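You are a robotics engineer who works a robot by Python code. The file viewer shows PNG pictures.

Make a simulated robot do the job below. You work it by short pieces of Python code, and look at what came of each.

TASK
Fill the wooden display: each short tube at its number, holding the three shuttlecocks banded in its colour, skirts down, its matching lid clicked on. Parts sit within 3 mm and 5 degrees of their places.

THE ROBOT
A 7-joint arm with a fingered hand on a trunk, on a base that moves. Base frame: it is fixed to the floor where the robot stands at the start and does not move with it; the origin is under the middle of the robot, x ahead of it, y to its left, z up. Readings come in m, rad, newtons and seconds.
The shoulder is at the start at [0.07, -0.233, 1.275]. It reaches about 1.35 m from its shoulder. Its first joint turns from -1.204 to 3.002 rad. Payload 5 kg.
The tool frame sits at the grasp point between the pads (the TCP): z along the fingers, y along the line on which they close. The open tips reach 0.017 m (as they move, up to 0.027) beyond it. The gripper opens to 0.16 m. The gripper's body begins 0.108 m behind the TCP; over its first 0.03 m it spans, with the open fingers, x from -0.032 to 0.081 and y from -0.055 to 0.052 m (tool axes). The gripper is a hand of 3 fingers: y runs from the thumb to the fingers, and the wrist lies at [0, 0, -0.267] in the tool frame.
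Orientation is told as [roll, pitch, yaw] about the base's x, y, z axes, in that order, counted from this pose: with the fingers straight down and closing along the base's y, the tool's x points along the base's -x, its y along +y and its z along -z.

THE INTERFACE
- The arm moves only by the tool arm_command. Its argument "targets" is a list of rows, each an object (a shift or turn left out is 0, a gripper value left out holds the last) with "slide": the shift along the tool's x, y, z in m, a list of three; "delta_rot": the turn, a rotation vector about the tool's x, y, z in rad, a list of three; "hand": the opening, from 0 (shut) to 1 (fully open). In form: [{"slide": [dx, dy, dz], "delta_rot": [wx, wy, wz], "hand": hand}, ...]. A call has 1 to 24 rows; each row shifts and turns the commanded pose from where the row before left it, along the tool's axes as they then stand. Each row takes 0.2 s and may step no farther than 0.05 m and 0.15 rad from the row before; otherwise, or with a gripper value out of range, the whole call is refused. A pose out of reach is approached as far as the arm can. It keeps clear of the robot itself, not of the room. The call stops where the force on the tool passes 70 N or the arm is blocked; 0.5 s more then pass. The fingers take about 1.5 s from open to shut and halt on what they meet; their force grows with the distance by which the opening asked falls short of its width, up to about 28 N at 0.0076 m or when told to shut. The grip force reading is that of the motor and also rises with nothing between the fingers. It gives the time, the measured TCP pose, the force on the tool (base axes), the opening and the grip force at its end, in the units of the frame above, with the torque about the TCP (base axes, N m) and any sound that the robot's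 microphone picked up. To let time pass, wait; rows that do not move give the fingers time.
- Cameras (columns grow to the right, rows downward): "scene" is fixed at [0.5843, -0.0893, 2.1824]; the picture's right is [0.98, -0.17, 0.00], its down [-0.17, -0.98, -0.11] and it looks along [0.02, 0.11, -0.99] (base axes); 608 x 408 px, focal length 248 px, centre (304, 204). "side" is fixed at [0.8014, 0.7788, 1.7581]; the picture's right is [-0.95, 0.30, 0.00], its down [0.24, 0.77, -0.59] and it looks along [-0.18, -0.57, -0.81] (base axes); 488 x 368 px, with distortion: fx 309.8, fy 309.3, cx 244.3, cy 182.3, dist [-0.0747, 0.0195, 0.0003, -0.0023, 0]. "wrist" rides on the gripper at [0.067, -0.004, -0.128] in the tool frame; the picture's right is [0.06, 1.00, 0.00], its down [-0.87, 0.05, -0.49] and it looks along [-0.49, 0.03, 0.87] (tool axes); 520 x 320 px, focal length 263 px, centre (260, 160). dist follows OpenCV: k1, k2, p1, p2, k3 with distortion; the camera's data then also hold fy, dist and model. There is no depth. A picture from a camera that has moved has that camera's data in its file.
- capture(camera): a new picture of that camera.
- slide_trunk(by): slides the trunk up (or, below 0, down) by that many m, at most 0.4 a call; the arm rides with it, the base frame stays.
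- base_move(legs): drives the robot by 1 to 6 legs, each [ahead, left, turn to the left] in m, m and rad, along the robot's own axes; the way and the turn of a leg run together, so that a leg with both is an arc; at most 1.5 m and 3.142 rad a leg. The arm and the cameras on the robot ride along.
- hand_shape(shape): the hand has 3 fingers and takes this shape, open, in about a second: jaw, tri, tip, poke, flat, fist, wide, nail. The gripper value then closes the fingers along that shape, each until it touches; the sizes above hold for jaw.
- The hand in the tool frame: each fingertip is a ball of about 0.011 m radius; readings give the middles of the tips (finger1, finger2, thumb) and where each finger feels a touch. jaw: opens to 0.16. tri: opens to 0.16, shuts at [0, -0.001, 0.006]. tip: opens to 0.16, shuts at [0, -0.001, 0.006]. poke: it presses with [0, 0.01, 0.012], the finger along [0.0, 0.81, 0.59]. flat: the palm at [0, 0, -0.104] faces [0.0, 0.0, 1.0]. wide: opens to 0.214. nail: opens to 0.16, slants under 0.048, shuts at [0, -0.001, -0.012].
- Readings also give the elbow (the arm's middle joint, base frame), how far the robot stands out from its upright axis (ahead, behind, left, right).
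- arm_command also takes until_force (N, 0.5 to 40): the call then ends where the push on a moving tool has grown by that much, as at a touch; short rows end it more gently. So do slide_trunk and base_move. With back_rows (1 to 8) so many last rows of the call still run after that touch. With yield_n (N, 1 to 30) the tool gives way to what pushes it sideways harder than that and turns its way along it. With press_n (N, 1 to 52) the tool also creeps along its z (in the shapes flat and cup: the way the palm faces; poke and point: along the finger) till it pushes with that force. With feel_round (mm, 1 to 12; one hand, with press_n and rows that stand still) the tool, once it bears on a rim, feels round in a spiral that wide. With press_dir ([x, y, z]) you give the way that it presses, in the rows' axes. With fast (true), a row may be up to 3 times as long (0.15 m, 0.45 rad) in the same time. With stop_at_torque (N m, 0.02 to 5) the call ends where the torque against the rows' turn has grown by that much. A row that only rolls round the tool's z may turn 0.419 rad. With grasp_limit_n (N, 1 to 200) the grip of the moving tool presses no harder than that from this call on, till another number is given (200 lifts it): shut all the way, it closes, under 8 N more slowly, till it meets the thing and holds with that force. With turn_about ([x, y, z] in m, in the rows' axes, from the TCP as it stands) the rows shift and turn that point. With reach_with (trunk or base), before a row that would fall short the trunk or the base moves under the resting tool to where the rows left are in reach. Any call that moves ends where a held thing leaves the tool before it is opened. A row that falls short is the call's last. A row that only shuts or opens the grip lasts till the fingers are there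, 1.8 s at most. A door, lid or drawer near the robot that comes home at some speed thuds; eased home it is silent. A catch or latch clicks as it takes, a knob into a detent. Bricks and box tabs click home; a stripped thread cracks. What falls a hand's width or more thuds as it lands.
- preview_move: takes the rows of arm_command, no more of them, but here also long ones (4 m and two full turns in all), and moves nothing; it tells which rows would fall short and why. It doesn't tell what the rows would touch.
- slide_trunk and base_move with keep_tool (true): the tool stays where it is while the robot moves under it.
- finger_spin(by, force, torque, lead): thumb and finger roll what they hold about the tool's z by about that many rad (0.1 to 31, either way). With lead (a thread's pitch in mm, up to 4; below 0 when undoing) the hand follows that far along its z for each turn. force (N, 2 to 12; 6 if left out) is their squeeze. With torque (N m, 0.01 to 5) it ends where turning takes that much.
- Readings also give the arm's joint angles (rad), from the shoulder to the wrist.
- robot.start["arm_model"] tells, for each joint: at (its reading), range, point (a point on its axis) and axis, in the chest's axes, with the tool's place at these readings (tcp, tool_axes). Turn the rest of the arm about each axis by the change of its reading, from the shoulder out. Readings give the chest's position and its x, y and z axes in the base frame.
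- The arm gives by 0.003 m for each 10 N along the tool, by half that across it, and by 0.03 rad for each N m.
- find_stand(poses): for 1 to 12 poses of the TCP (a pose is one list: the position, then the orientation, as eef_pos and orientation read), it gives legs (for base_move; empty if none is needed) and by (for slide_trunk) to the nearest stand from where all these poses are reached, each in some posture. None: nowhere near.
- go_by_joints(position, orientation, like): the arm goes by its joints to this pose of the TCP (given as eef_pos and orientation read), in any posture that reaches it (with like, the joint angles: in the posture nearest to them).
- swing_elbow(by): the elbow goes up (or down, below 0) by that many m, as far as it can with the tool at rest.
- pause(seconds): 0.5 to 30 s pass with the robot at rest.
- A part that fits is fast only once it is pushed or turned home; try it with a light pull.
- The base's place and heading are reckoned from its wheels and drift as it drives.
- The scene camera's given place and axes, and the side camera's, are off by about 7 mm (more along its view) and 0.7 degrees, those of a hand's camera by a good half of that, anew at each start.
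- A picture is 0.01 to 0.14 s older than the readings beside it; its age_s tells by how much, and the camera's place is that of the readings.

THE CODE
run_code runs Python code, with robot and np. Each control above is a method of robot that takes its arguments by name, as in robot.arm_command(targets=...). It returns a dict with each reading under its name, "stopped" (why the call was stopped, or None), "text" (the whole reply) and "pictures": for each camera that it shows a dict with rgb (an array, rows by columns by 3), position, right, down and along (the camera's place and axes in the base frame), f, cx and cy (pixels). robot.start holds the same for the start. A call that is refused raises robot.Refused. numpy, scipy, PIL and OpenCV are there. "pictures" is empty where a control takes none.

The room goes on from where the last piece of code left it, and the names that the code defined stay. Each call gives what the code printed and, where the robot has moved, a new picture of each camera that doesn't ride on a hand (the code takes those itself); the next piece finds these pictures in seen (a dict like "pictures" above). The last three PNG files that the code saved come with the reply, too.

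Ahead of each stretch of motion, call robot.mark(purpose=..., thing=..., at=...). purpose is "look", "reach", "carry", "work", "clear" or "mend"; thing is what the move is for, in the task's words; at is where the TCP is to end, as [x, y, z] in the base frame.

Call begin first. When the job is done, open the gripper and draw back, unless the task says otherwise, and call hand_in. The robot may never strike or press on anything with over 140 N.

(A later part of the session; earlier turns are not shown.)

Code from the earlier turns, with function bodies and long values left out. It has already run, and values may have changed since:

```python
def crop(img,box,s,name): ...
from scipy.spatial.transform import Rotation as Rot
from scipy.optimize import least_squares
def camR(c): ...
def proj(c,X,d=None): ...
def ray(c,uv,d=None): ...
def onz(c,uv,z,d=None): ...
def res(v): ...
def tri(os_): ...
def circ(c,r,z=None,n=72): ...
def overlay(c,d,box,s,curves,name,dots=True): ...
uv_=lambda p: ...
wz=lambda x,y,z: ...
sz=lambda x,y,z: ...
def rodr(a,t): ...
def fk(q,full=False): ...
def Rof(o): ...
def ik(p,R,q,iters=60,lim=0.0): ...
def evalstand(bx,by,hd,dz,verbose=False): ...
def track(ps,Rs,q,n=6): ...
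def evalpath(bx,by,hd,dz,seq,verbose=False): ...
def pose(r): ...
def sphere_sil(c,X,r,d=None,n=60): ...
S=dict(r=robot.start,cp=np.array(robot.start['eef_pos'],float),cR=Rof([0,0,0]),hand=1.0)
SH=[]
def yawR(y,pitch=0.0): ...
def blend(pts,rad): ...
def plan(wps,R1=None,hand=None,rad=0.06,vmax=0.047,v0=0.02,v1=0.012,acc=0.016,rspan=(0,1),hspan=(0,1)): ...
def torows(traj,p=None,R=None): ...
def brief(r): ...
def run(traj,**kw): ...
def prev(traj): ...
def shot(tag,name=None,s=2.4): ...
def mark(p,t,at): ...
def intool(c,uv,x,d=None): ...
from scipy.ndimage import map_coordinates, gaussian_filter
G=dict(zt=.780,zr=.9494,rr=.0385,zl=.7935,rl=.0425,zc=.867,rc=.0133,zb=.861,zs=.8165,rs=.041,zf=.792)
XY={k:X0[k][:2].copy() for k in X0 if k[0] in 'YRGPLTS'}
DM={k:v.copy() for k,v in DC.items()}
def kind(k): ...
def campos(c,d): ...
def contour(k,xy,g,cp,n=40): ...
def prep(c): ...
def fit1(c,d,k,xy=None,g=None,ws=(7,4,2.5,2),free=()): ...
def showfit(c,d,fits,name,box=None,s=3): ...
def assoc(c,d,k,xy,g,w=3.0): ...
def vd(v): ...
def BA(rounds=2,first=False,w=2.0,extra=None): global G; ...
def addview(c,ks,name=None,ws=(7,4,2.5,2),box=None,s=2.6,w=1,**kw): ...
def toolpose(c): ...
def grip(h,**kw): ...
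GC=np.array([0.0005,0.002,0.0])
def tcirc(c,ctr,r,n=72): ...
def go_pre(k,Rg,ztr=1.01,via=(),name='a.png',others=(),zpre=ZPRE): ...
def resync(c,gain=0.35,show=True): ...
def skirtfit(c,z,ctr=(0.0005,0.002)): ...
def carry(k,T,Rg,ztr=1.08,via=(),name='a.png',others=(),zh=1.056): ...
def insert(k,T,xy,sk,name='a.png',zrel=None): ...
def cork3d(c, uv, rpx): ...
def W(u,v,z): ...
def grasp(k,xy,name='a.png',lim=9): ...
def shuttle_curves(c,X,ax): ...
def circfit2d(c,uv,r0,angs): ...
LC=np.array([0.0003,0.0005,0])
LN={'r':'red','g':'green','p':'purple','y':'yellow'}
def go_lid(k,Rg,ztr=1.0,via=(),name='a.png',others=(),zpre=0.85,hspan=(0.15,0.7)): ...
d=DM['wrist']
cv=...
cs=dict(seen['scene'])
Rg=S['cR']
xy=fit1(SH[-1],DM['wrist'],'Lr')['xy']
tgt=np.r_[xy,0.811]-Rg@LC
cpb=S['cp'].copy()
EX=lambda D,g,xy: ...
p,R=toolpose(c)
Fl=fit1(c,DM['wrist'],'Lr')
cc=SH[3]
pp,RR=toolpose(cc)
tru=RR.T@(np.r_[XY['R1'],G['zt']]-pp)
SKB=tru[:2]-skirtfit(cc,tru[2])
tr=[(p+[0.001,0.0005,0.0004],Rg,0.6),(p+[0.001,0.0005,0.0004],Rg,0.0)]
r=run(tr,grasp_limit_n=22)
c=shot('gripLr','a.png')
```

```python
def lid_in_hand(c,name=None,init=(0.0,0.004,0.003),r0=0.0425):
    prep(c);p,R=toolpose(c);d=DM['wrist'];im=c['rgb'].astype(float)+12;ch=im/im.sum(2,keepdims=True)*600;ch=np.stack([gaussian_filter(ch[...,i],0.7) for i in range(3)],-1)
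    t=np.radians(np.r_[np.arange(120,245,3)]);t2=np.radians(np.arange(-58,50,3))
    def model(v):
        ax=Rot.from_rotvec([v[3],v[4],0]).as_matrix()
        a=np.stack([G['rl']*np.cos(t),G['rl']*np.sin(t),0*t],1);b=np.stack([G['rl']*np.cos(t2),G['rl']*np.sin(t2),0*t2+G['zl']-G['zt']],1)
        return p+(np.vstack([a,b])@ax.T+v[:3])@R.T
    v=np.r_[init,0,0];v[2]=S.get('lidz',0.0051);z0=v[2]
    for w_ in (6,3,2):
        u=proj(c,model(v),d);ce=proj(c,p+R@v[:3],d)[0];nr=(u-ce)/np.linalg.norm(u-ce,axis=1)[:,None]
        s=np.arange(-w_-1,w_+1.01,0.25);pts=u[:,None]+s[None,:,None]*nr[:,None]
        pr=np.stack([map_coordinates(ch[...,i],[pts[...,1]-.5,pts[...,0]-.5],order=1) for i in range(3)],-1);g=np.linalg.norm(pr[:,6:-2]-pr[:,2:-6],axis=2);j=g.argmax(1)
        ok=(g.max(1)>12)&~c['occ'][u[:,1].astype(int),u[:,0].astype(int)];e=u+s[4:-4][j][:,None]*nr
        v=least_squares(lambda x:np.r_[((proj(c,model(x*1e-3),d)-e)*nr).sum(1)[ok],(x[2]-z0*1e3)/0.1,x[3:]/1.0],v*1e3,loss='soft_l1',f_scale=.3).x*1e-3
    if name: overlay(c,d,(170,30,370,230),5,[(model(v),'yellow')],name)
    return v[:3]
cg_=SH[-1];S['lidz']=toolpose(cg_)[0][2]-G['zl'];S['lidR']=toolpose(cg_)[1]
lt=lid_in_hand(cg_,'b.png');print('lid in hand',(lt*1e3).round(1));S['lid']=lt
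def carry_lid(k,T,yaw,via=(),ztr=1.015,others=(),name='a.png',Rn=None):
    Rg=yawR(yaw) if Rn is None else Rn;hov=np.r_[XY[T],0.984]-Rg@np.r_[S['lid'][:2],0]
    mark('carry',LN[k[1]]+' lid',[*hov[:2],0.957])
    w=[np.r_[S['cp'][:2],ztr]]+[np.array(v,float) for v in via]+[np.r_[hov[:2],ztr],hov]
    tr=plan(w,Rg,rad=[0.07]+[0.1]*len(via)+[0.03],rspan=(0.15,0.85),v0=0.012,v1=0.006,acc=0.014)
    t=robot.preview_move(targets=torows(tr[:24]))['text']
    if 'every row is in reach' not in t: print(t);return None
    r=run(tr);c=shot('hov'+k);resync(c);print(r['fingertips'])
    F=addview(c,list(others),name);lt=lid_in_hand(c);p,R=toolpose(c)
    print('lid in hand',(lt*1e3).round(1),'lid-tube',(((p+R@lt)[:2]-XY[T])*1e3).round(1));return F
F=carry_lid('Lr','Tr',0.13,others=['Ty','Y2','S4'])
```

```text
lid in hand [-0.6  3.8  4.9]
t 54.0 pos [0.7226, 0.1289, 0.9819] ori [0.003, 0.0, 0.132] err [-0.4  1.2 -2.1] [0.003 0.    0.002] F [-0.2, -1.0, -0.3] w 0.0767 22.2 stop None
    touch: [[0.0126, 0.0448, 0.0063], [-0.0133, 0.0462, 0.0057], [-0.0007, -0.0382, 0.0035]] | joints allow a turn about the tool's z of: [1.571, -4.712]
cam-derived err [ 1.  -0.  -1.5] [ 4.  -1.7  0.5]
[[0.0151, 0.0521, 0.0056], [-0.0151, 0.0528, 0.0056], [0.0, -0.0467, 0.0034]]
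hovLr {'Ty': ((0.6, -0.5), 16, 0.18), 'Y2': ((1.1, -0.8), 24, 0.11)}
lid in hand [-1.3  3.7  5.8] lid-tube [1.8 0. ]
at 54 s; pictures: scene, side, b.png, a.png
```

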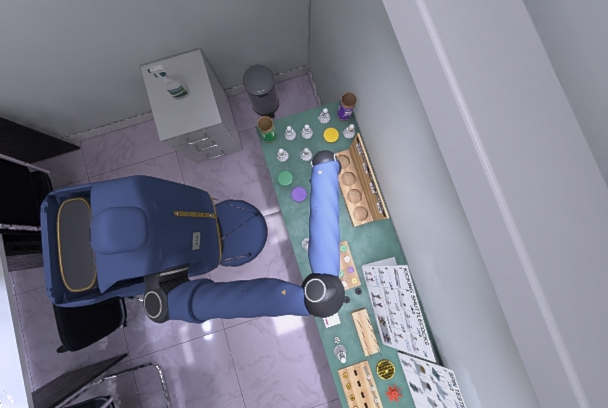

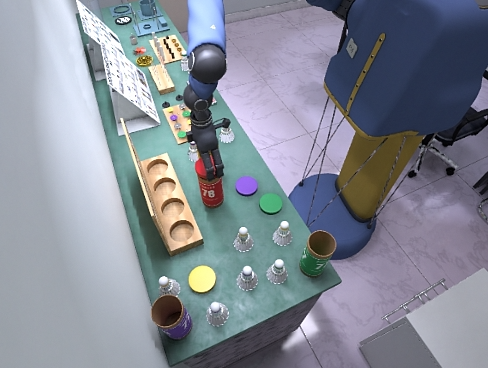

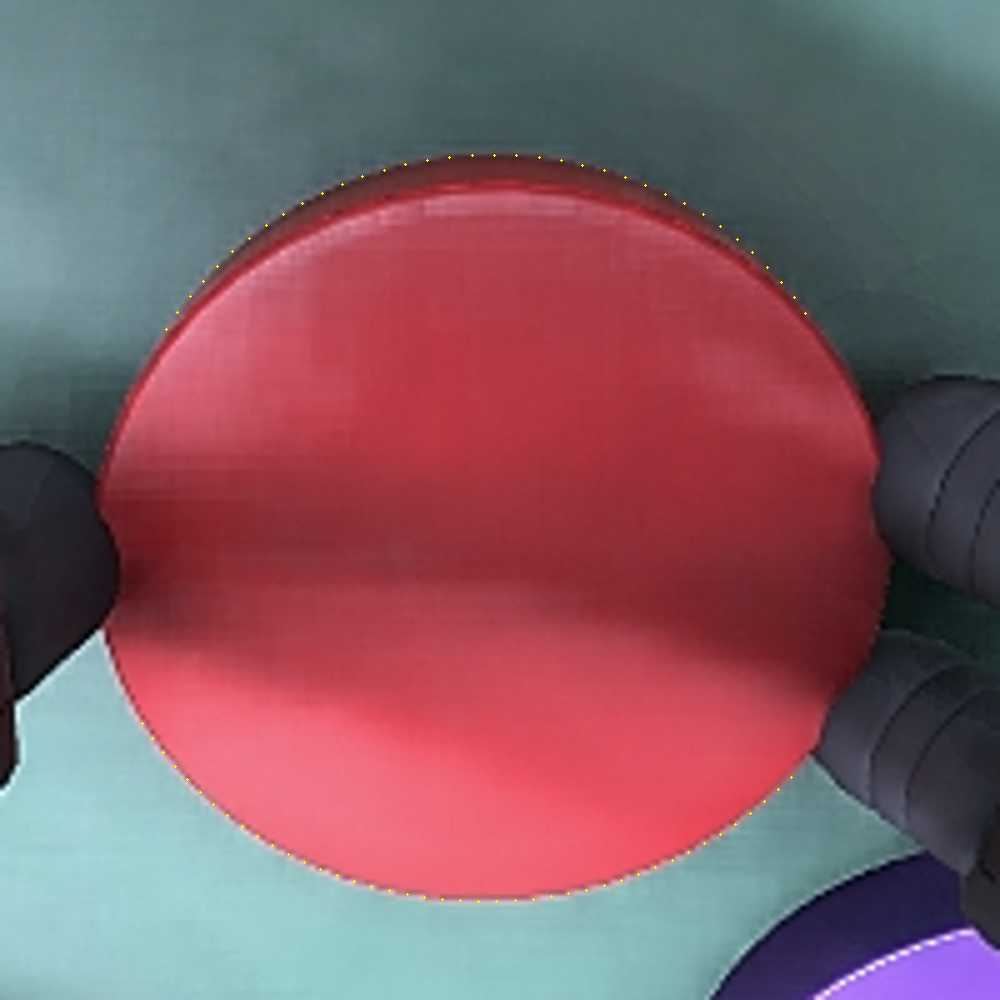

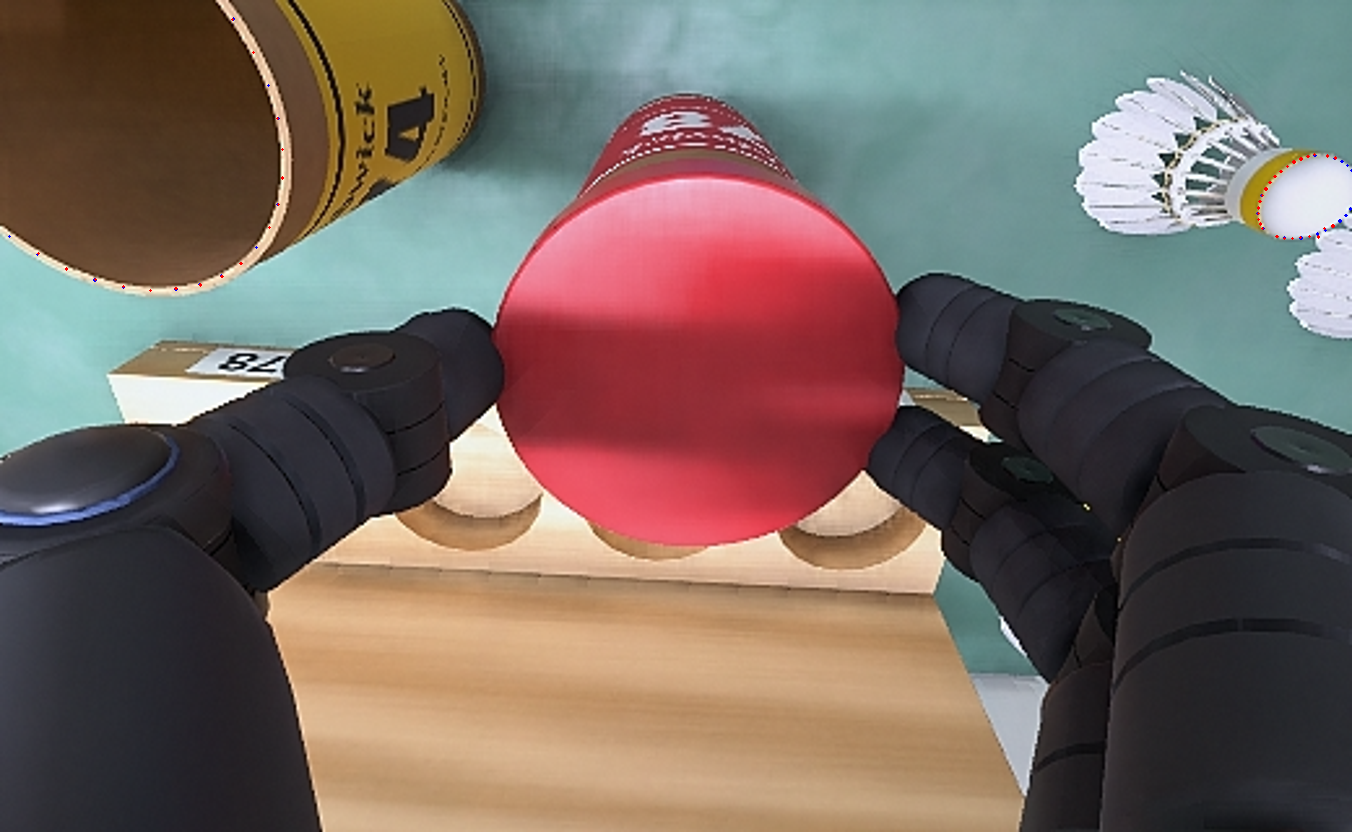

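```python
def body_fit(c,xy0,name=None,ztop=0.925,zb=None,r=0.040):
    prep(c);d=DM['wrist'];cp=campos(c,d);im=c['rgb'].astype(float)+12;ch=im/im.sum(2,keepdims=True)*600;ch=np.stack([gaussian_filter(ch[...,i],0.7) for i in range(3)],-1)
    zb=G['zt'] if zb is None else zb
    def model(xy):
        v=cp[:2]-xy;L=np.linalg.norm(v);a0=np.arctan2(v[1],v[0]);h=np.arccos(min(r/L,1));zs=np.linspace(zb+0.01,ztop-0.03,14)
        A=np.linspace(a0-h*0.9,a0+h*0.9,21);X=[np.c_[xy[0]+r*np.cos(A),xy[1]+r*np.sin(A),np.full(21,zb)]];T=[np.c_[-np.sin(A),np.cos(A),0*A]]
        for s_ in (-1,1): X.append(np.c_[np.tile(xy+r*np.array([np.cos(a0+s_*h),np.sin(a0+s_*h)]),(14,1)),zs]);T.append(np.tile([0,0,1.],(14,1)))
        return np.vstack(X),np.vstack(T)
    xy=xy0.copy()
    for w_ in (4,2):
        X,T=model(xy);u=proj(c,X,d);tg=proj(c,X+1e-3*T,d)-u;nr=np.stack([tg[:,1],-tg[:,0]],1);nr/=np.linalg.norm(nr,axis=1)[:,None]
        s=np.arange(-w_-1,w_+1.01,0.1);pts=u[:,None]+s[None,:,None]*nr[:,None]
        pr=np.stack([map_coordinates(ch[...,i],[pts[...,1]-.5,pts[...,0]-.5],order=3,mode='nearest') for i in range(3)],-1);g=np.linalg.norm(pr[:,15:-5]-pr[:,5:-15],axis=2);j=g.argmax(1);e=u+s[10:-10][j][:,None]*nr
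        xy=least_squares(lambda x:((proj(c,model(x*1e-3)[0],d)-e)*nr).sum(1),xy*1e3,loss='soft_l1',f_scale=.3).x*1e-3
    if name: overlay(c,d,(200,20,330,110),9,[(model(xy)[0],'yellow')],name)
    return xy
for tag in ['relR3','relR2','nudge','nudge3']:
    cc=[a for a in SH if a['tag']==tag][-1];print(tag,((body_fit(cc,XY['Tr'])-fit1(cc,DM['wrist'],'Tr')['xy'])*1e3).round(1))
c=SH[-1];b=body_fit(c,XY['Tr'],'a.png');p,R=toolpose(c)
print('body',((b-XY['Tr'])*1e3).round(1),'lid-body',(((p+R@S['lid'])[:2]-b)*1e3).round(1))
# finger geometry at the lid grip
for nm,px,x in [('th dip',(362,357),.014),('th pip',(70,470),.017),('f dip',(1082,318),.027),('f pip',(1302,447),.029)]:
    print(nm,intool(c,np.array(px)/2.6,x,DM['wrist']))
```

```text
relR3 [ 0.4 -0.9]
relR2 [ 0.2 -0. ]
nudge [ 0.7 -0. ]
nudge3 [0.6 0.4]
body [0.9 0.3] lid-body [ 0.1 -0.3]
th dip [ 0.014  -0.0533 -0.0237]
th pip [ 0.017  -0.069  -0.0617]
f dip [ 0.027   0.0616 -0.0193]
f pip [ 0.029   0.0628 -0.0612]
at 54 s; pictures: a.png
```

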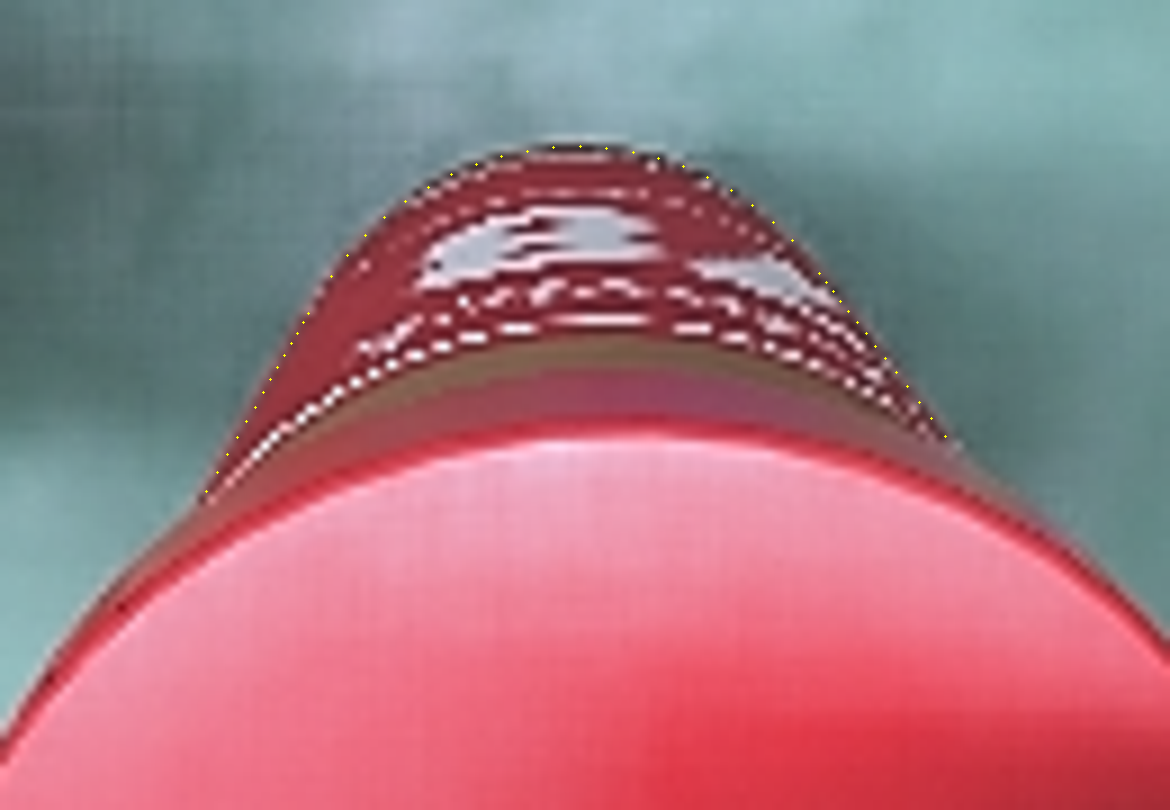

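```python
resync(SH[-1],gain=1.0);Rg=S['cR'];p0=S['cp'].copy()
mark('work','red lid',[*p0[:2],0.956])
q=p0+[-0.0005,0.0003,0]
zs=[0.977,0.972,0.969,0.967,0.965,0.963,0.961,0.959,0.957,0.955,0.953]
r=run([(np.r_[q[:2],z],Rg,None) for z in zs],until_force=4);print(r['ft_torque'],r['fingertips'])
c=shot('onLr','a.png');p,R=toolpose(c);print(p,(lid_in_hand(c)*1e3).round(1));S['cp']=p.copy();S['cR']=Rg
print('tube',((body_fit(c,XY['Tr'],ztop=0.89)-XY['Tr'])*1e3).round(1))
```

```text
cam-derived err [ 0.7 -0.  -1. ] [ 4.  -1.7  0.5]
t 56.8 pos [0.7228, 0.1291, 0.9574] ori [0.004, -0.002, 0.132] err [-0.7  1.1  4.4] [ 0.004 -0.001  0.002] F [0.3, -0.1, 0.1] w 0.0766 21.9 stop stopped in row 11: the force on the tool changed by as much as was asked; the commanded pose now lies on the row's line, as far along as the tool got
    touch: [[0.0133, 0.0434, 0.006], [-0.0111, 0.0447, 0.0059], [-0.001, -0.0392, 0.0044]] | joints allow a turn about the tool's z of: [1.571, -4.712] | heard: snap | stopped in row 11: the force on the tool changed by as much as was asked; the commanded pose now lies on the row's line, as far along as the tool got
[0.01, -0.01, 0.02] [[0.0143, 0.0517, 0.0066], [-0.0155, 0.0518, 0.0056], [0.0, -0.0467, 0.0034]]
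[0.72225006 0.12658581 0.95660602] [-0.6  3.7  5. ]
tube [-1.  -1.5]
at 57 s; pictures: scene, side, a.png
```

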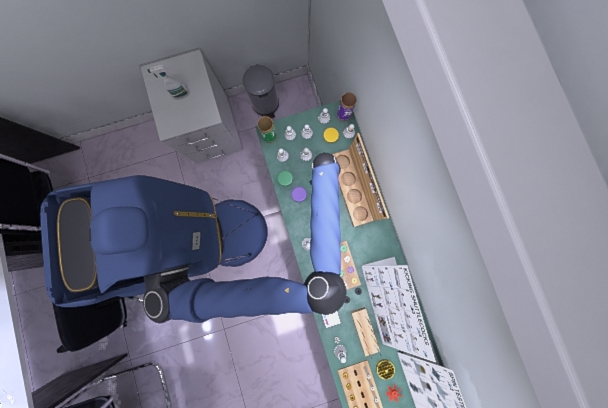

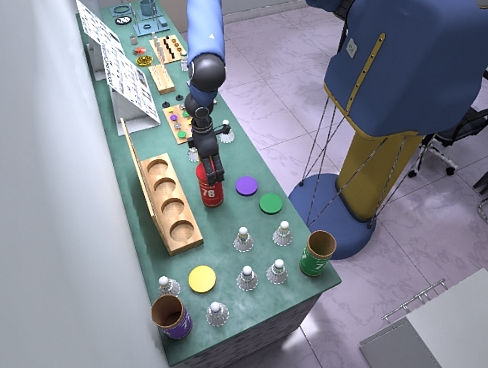

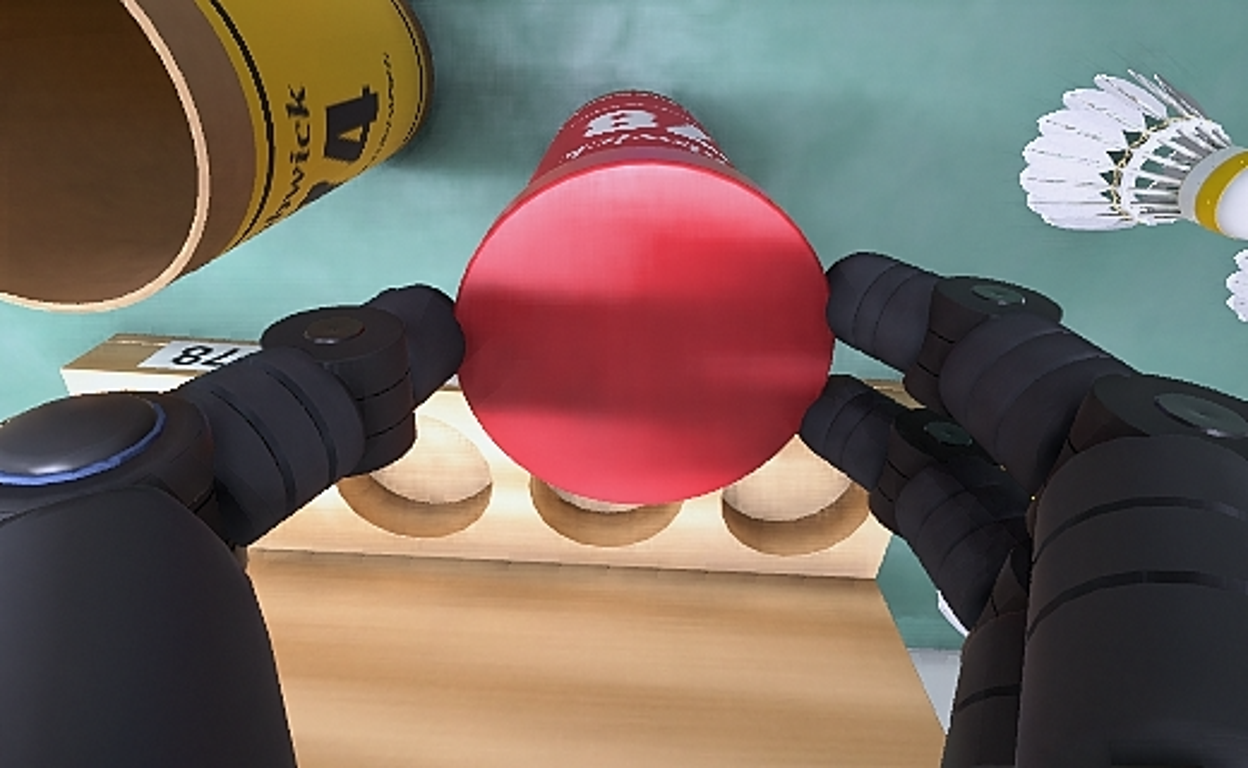

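```python
r=robot.arm_command(targets=[{'slide':[0,0,0]}]*4,press_n=10);S['r']=r;brief(r)
c=shot('pressLr');p,R=toolpose(c);print(p,(lid_in_hand(c)*1e3).round(1));S['cp']=p.copy()
for k in ['S1','S2','S3','S4']: print(k,uv_(np.r_[XY[k],0]))
```

```text
t 57.9 pos [0.7217, 0.1291, 0.9565] ori [0.003, -0.002, 0.132] err [-0.6  2.5 -0.1] [ 0.003 -0.002  0.002] F [-0.6, -0.6, 10.3] w 0.0766 22.0 stop None
    mean force: [-0.1, -0.68, 7.44] | touch: [[0.0119, 0.0445, 0.0058], [-0.0118, 0.0445, 0.0056], [-0.0009, -0.0388, 0.0037]] | joints allow a turn about the tool's z of: [1.571, -4.712]
[0.72330946 0.12681267 0.95711206] [-0.9  3.4  4.6]
S1 [0.8834 0.1356 0.    ]
S2 [0.8834 0.0337 0.    ]
S3 [ 0.8833 -0.0682  0.    ]
S4 [ 0.8836 -0.1707  0.    ]
at 58 s; pictures: scene, side
```

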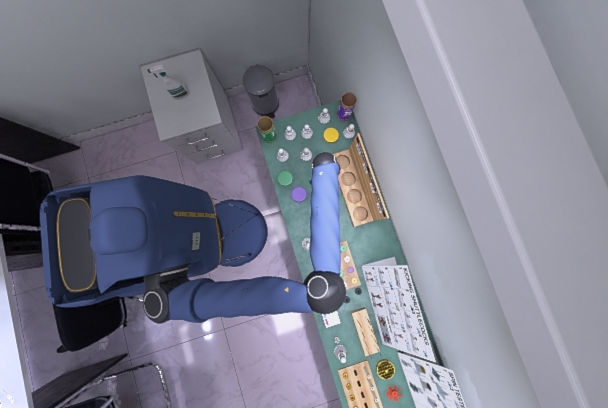

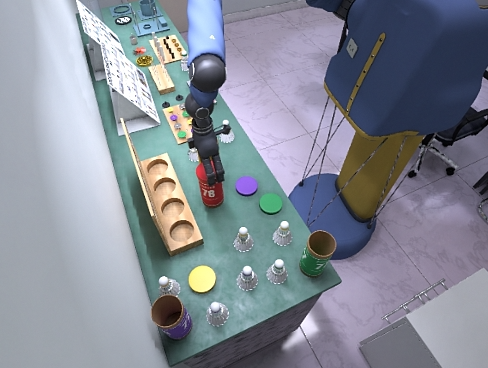

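```python
for i,k in enumerate(['S1','S2','S3','S4']): XY[k]=W(0.8834,0.1356-0.102*i,0)[:2]
S['cp'][2]-=0.003
HT=0.9568-G['zt']   # TCP to tube foot
def foot_in_tool(c):
    p,R=toolpose(c);xy=body_fit(c,(p+R@np.r_[S['lid'][:2],0])[:2],zb=p[2]-HT,ztop=p[2]-0.06,name='b.png')
    return R.T@(np.r_[xy,p[2]-HT]-p)
S['foot']=foot_in_tool(SH[-1]);print('foot on table',(S['foot']*1e3).round(1))
p0=S['cp'].copy()
mark('work','red lid',p0+[0,0,0.02])
r=run([(p0+[0,0,dz],S['cR'],None) for dz in (0.004,0.011,0.02)])
c=shot('liftTr','a.png');resync(c)
print('foot lifted',(foot_in_tool(c)*1e3).round(1),(lid_in_hand(c)*1e3).round(1))
```

```text
foot on table [  0.4   2.6 176.2]
t 58.9 pos [0.7224, 0.1294, 0.972] ori [0.0, 0.0, 0.131] err [-0.9  2.6 -2.1] [0.    0.    0.001] F [0.4, 0.9, -0.4] w 0.0767 22.1 stop None
    touch: [[0.0131, 0.0435, 0.0063], [-0.0118, 0.0454, 0.006], [-0.0014, -0.0397, 0.004]] | joints allow a turn about the tool's z of: [1.571, -4.712]
cam-derived err [-2.1  0.6 -2.4] [ 1.8 -1.9  1.3]
foot lifted [  0.3   2.7 176.1] [-0.6  3.4  4.8]
at 59 s; pictures: scene, side, a.png, b.png
```

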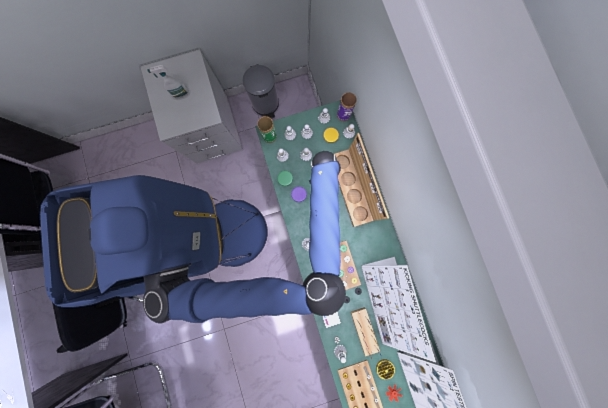

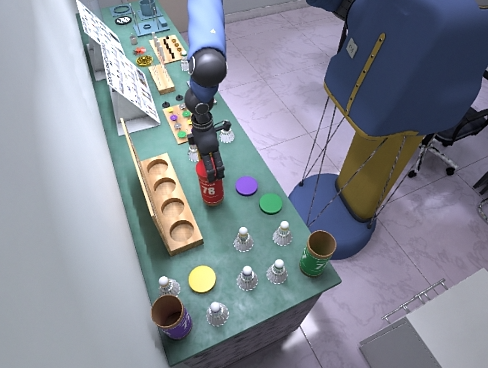

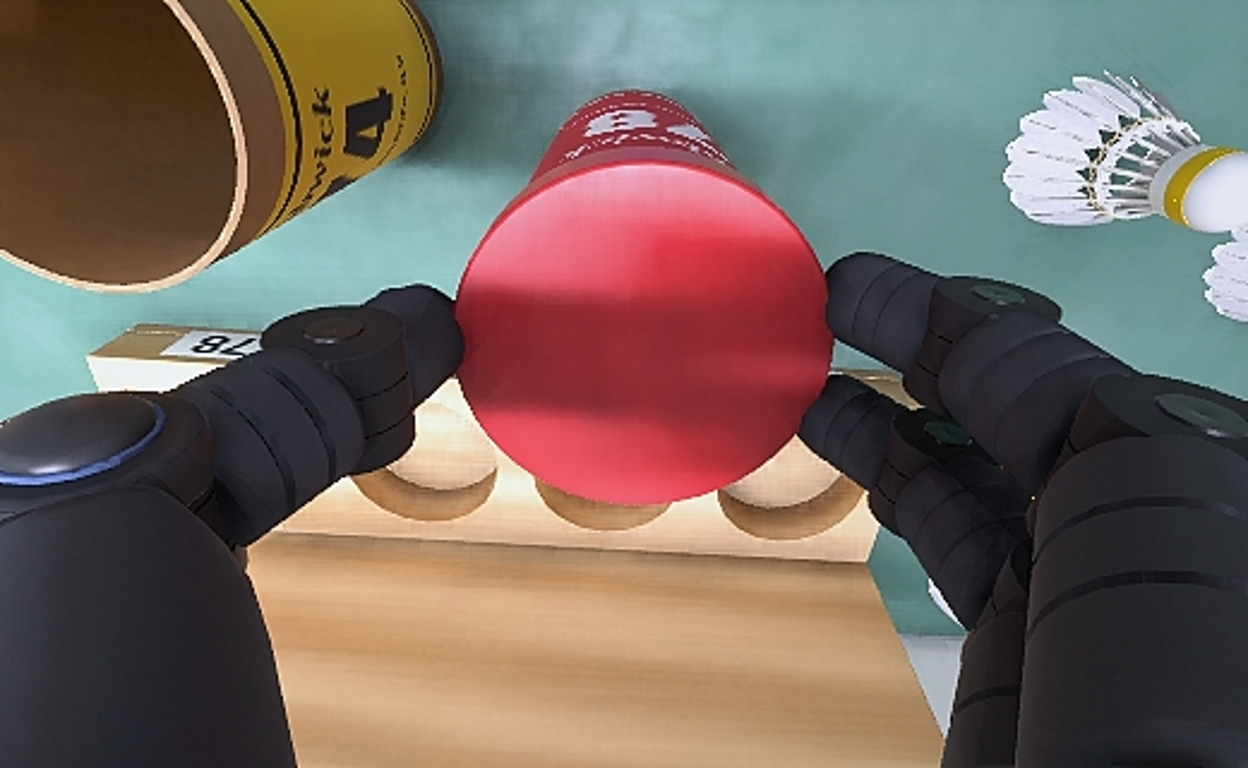

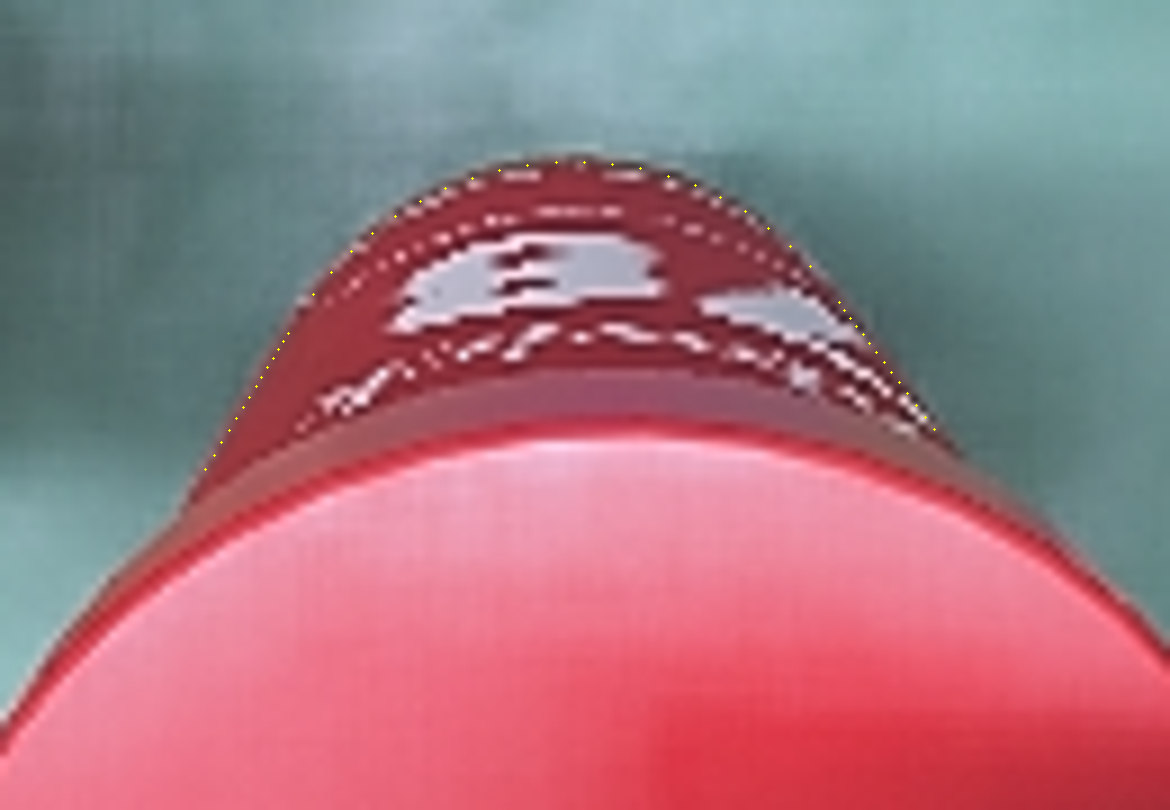

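```python
S['foot']=np.array([0.0004,0.0028,HT])
NUM={'r':'78','g':'77','p':'75','y':'74'}
def carry_tube(T,Sk,Rg,via=(),ztr=1.028,others=(),name='a.png',zh=0.009,rad0=0.04,rspan=(0.15,0.85)):
    hov=np.r_[XY[Sk],G['zs']+zh]-Rg@S['foot']
    mark('carry',LN[T[1]]+' tube '+NUM[T[1]],hov-[0,0,G['zs']+zh-G['zf']])
    w=[np.r_[S['cp'][:2],ztr]]+[np.array(v,float) for v in via]+[np.r_[hov[:2],max(hov[2]+0.02,ztr if not len(via) else via[-1][2])],hov]
    tr=plan(w,Rg,rad=[rad0]+[0.1]*len(via)+[0.02],rspan=rspan,v0=0.012,v1=0.005,acc=0.009,vmax=0.042)
    t=robot.preview_move(targets=torows(tr[:24]))['text']
    if 'every row is in reach' not in t: print(t);return None
    r=run(tr);c=shot('hov'+Sk);resync(c)
    F={k:fit1(c,DM['wrist'],k,ws=(4,2.5,2)) for k in others}
    print({k:(tuple(((v['xy']-XY[k])*1e3).round(1).tolist()),v['n']) for k,v in F.items() if v});showfit(c,DM['wrist'],F,name,None,2.6)
    p,R=toolpose(c);print('foot-socket',(((p+R@S['foot'])-np.r_[XY[Sk],G['zs']])*1e3).round(1));return F
F=carry_tube('Tr','S4',yawR(0.13),via=[W(0.835,-0.045,1.028)],others=['S3','S2'])
c=SH[-1];p,R=toolpose(c)
overlay(c,DM['wrist'],(200,15,400,115),6.5,[(circ(np.r_[XY['S4'],G['zs']],G['rs']),'cyan'),(circ(np.r_[XY['S3'],G['zs']],G['rs']),'cyan'),(circ(p+R@S['foot'],0.040),'yellow')],'b.png')
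```

```text
t 61.8 pos [0.8991, -0.0542, 1.0012] ori [0.0, 0.0, 0.131] err [ 0.3  2.3 -1.6] [0.    0.    0.001] F [-0.2, 0.2, -1.9] w 0.0766 22.2 stop None
    touch: [[0.0131, 0.0438, 0.0061], [-0.0118, 0.0452, 0.0061], [-0.0011, -0.0377, 0.004]] | joints allow a turn about the tool's z of: [2.094, -4.189]
cam-derived err [ 0.5 -0.7 -2.5] [ 1.9 -1.6  0.3]
{'S3': ((0.6, -0.4), 14), 'S2': ((0.4, -0.1), 24)}
foot-socket [ 0.8 -0.3  6.5]
at 62 s; pictures: scene, side, a.png, b.png
```

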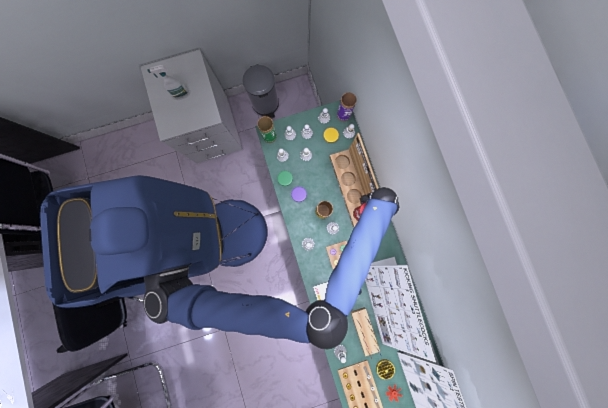

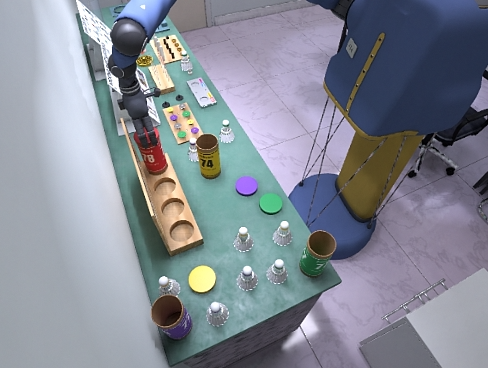

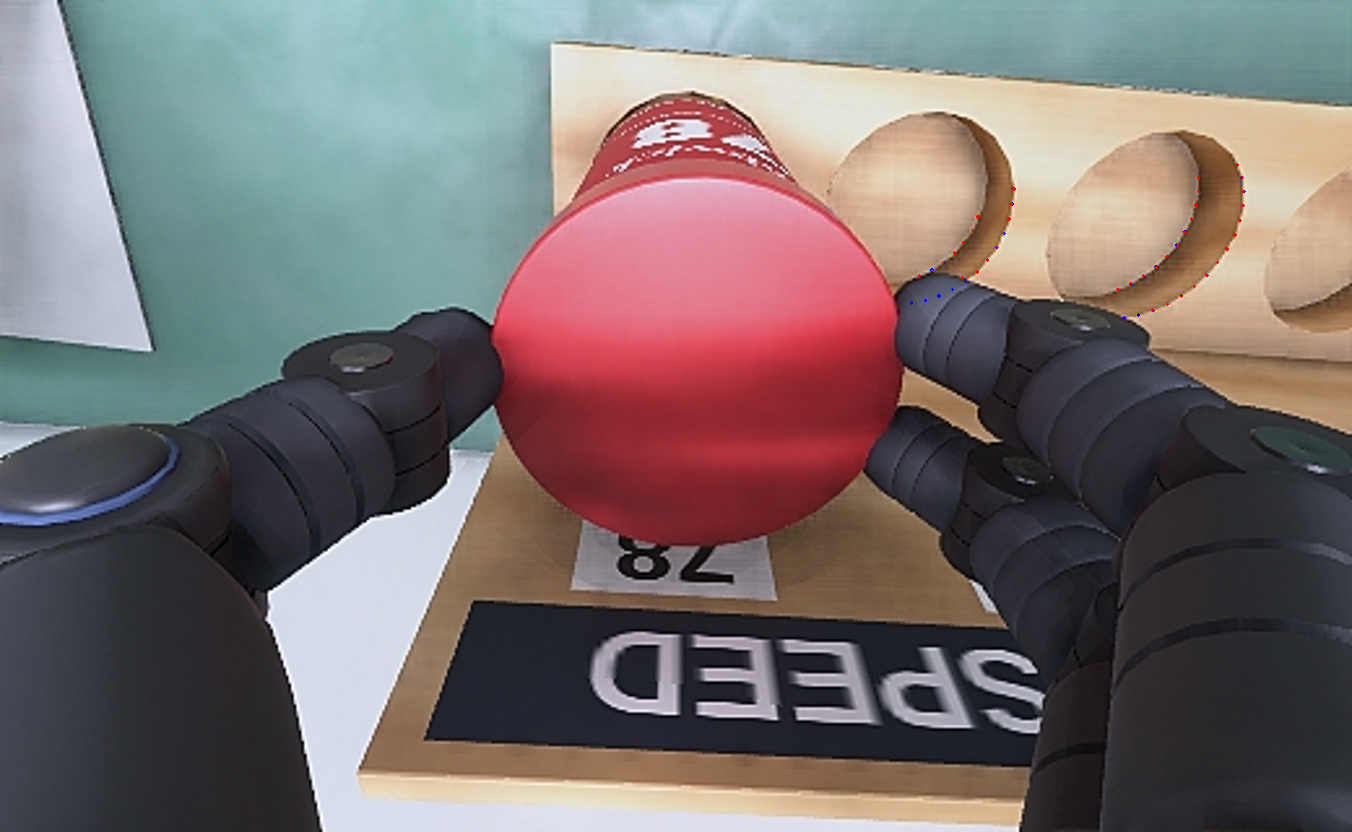

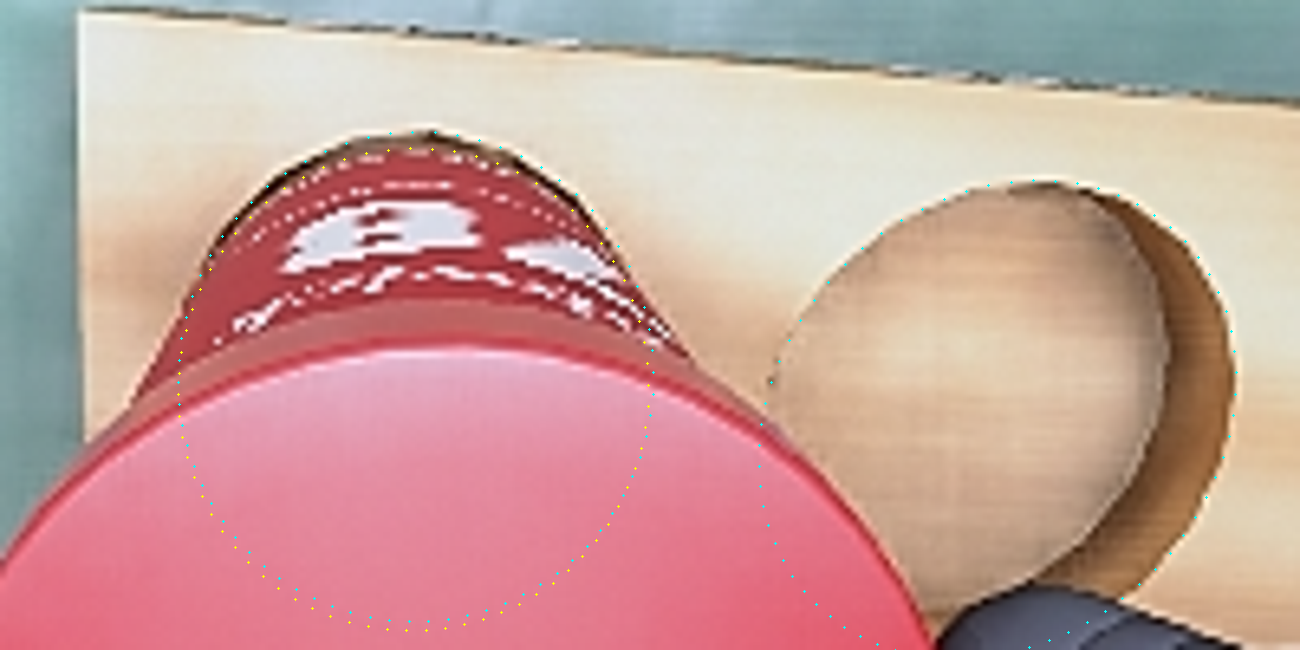

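```python
def seat(dxy=(0,0),fz=3.0,name='a.png'):
    p0=S['cp'].copy();p0[:2]+=dxy;Rg=S['cR'];zend=G['zf']+S['foot'][2]-0.006
    zs=np.r_[np.arange(p0[2]-0.004,zend+0.012,-0.005),np.arange(zend+0.009,zend-0.0005,-0.003)]
    r=run([(np.r_[p0[:2],z],Rg,None) for z in zs],until_force=fz);print(r['ft_torque'])
    c=shot('seat',name);p,R=toolpose(c);S['cp']=p.copy();S['cR']=Rg
    print('foot z over floor',((p+R@S['foot'])[2]-G['zf']).round(4),'foot',(p+R@S['foot']).round(4));return r
resync(SH[-1],gain=0.6)
r=seat((-0.0003,0))
```

```text
cam-derived err [ 0.3 -0.4 -1.6] [ 1.9 -1.6  0.3]
t 64.2 pos [0.8996, -0.0559, 0.9681] ori [0.0, 0.0, 0.131] err [0.7 1.1 9.7] [0.    0.    0.001] F [-0.4, -0.8, -0.3] w 0.0767 21.9 stop stopped in row 9: the force on the tool changed by as much as was asked; the commanded pose now lies on the row's line, as far along as the tool got
    touch: [[0.0132, 0.0434, 0.0055], [-0.0121, 0.0447, 0.0064], [-0.0007, -0.0392, 0.0037]] | joints allow a turn about the tool's z of: [2.094, -4.189] | stopped in row 9: the force on the tool changed by as much as was asked; the commanded pose now lies on the row's line, as far along as the tool got
[0.02, -0.01, 0.0]
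foot z over floor 0.0036 foot [ 0.8985 -0.054   0.7919]
at 64 s; pictures: scene, side, a.png
```

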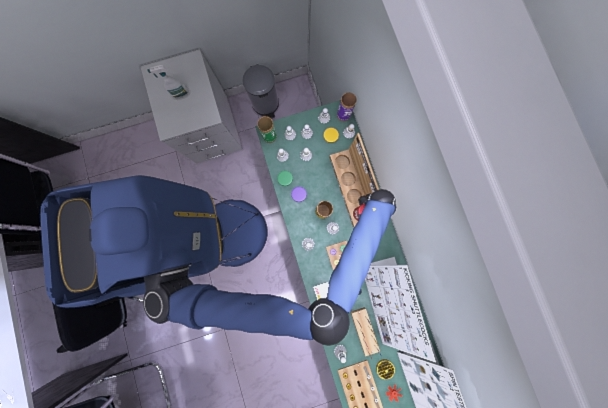

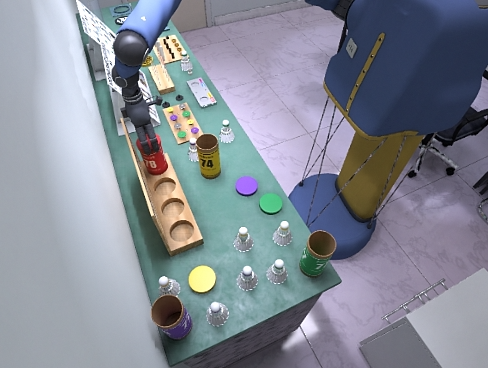

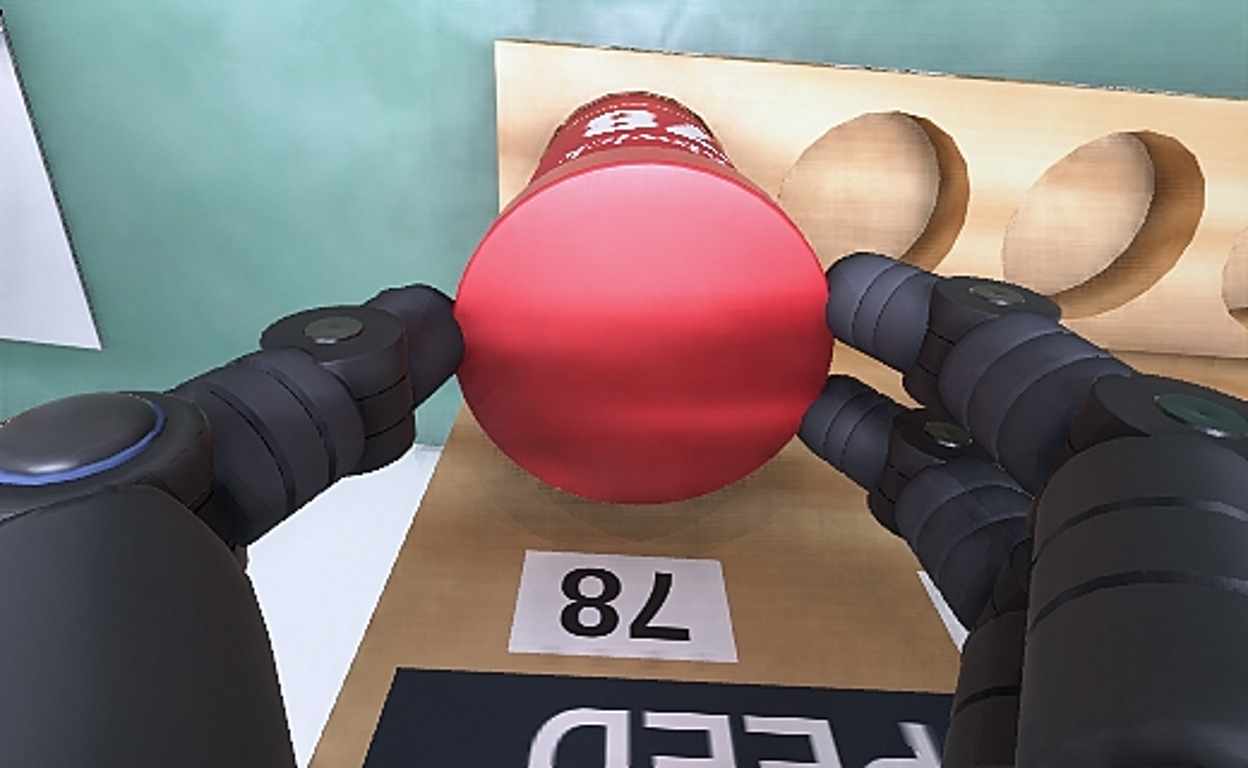

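```python
mark('clear','red tube 78',S['cp'])
cb=SH[-1];l0=lid_in_hand(cb)
r=grip(0.58)
c=shot('relTr');resync(c);S['lidz']=0.0051
def lid_free(c,init,ts=np.arange(0,360,4)):
    prep(c);p,R=toolpose(c);d=DM['wrist'];im=c['rgb'].astype(float)+12;ch=im/im.sum(2,keepdims=True)*600;ch=np.stack([gaussian_filter(ch[...,i],0.7) for i in range(3)],-1)
    t=np.radians(np.arange(65,296,3))
    model=lambda v:p+(np.stack([G['rl']*np.cos(t),G['rl']*np.sin(t),0*t],1)+v)@R.T
    v=np.array(init,float)
    for w_ in (5,3,2):
        u=proj(c,model(v),d);ce=proj(c,p+R@v,d)[0];nr=(u-ce)/np.linalg.norm(u-ce,axis=1)[:,None]
        s=np.arange(-w_-1,w_+1.01,0.25);pts=u[:,None]+s[None,:,None]*nr[:,None]
        pr=np.stack([map_coordinates(ch[...,i],[pts[...,1]-.5,pts[...,0]-.5],order=1) for i in range(3)],-1);g=np.linalg.norm(pr[:,6:-2]-pr[:,2:-6],axis=2);j=g.argmax(1)
        ok=(g.max(1)>12)&~c['occ'][u[:,1].astype(int),u[:,0].astype(int)];e=u+s[4:-4][j][:,None]*nr
        v=least_squares(lambda x:((proj(c,model(x*1e-3),d)-e)*nr).sum(1)[ok],v*1e3,loss='soft_l1',f_scale=.3).x*1e-3
    return v,p+R@v
print(lid_free(cb,l0),lid_free(c,l0),XY['S4'])
overlay(c,DM['wrist'],(180,15,520,220),3.8,[(circ(np.r_[XY[k],z],G['rs']),col) for k in ('S2','S3') for z,col in ((0.7883,'cyan'),(0.792,'red'))],'a.png')
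```

```text
t 65.3 pos [0.8995, -0.0559, 0.9684] ori [0.0, 0.0, 0.131] err [0.3 1.  0.4] [0.    0.    0.001] F [0.5, 0.2, 0.3] w 0.0934 0.1 stop None
    mean force: [-0.06, -0.11, 0.08] | joints allow a turn about the tool's z of: [2.094, -4.189]
   tips [[0.0151, 0.0581, 0.0064], [-0.0147, 0.0577, 0.0061], [0.0, -0.058, 0.0055]]
cam-derived err [ 0.  -0.   0.2] [ 0.5 -0.9  0.8]
(array([-0.00114489,  0.00351684,  0.00555592]), array([ 0.8998523 , -0.05325404,  0.96249189])) (array([-0.00079912,  0.00292678,  0.00603432]), array([ 0.89963703, -0.05392494,  0.96223296])) [ 0.89807473 -0.05379123]
at 65 s; pictures: scene, side, a.png
```

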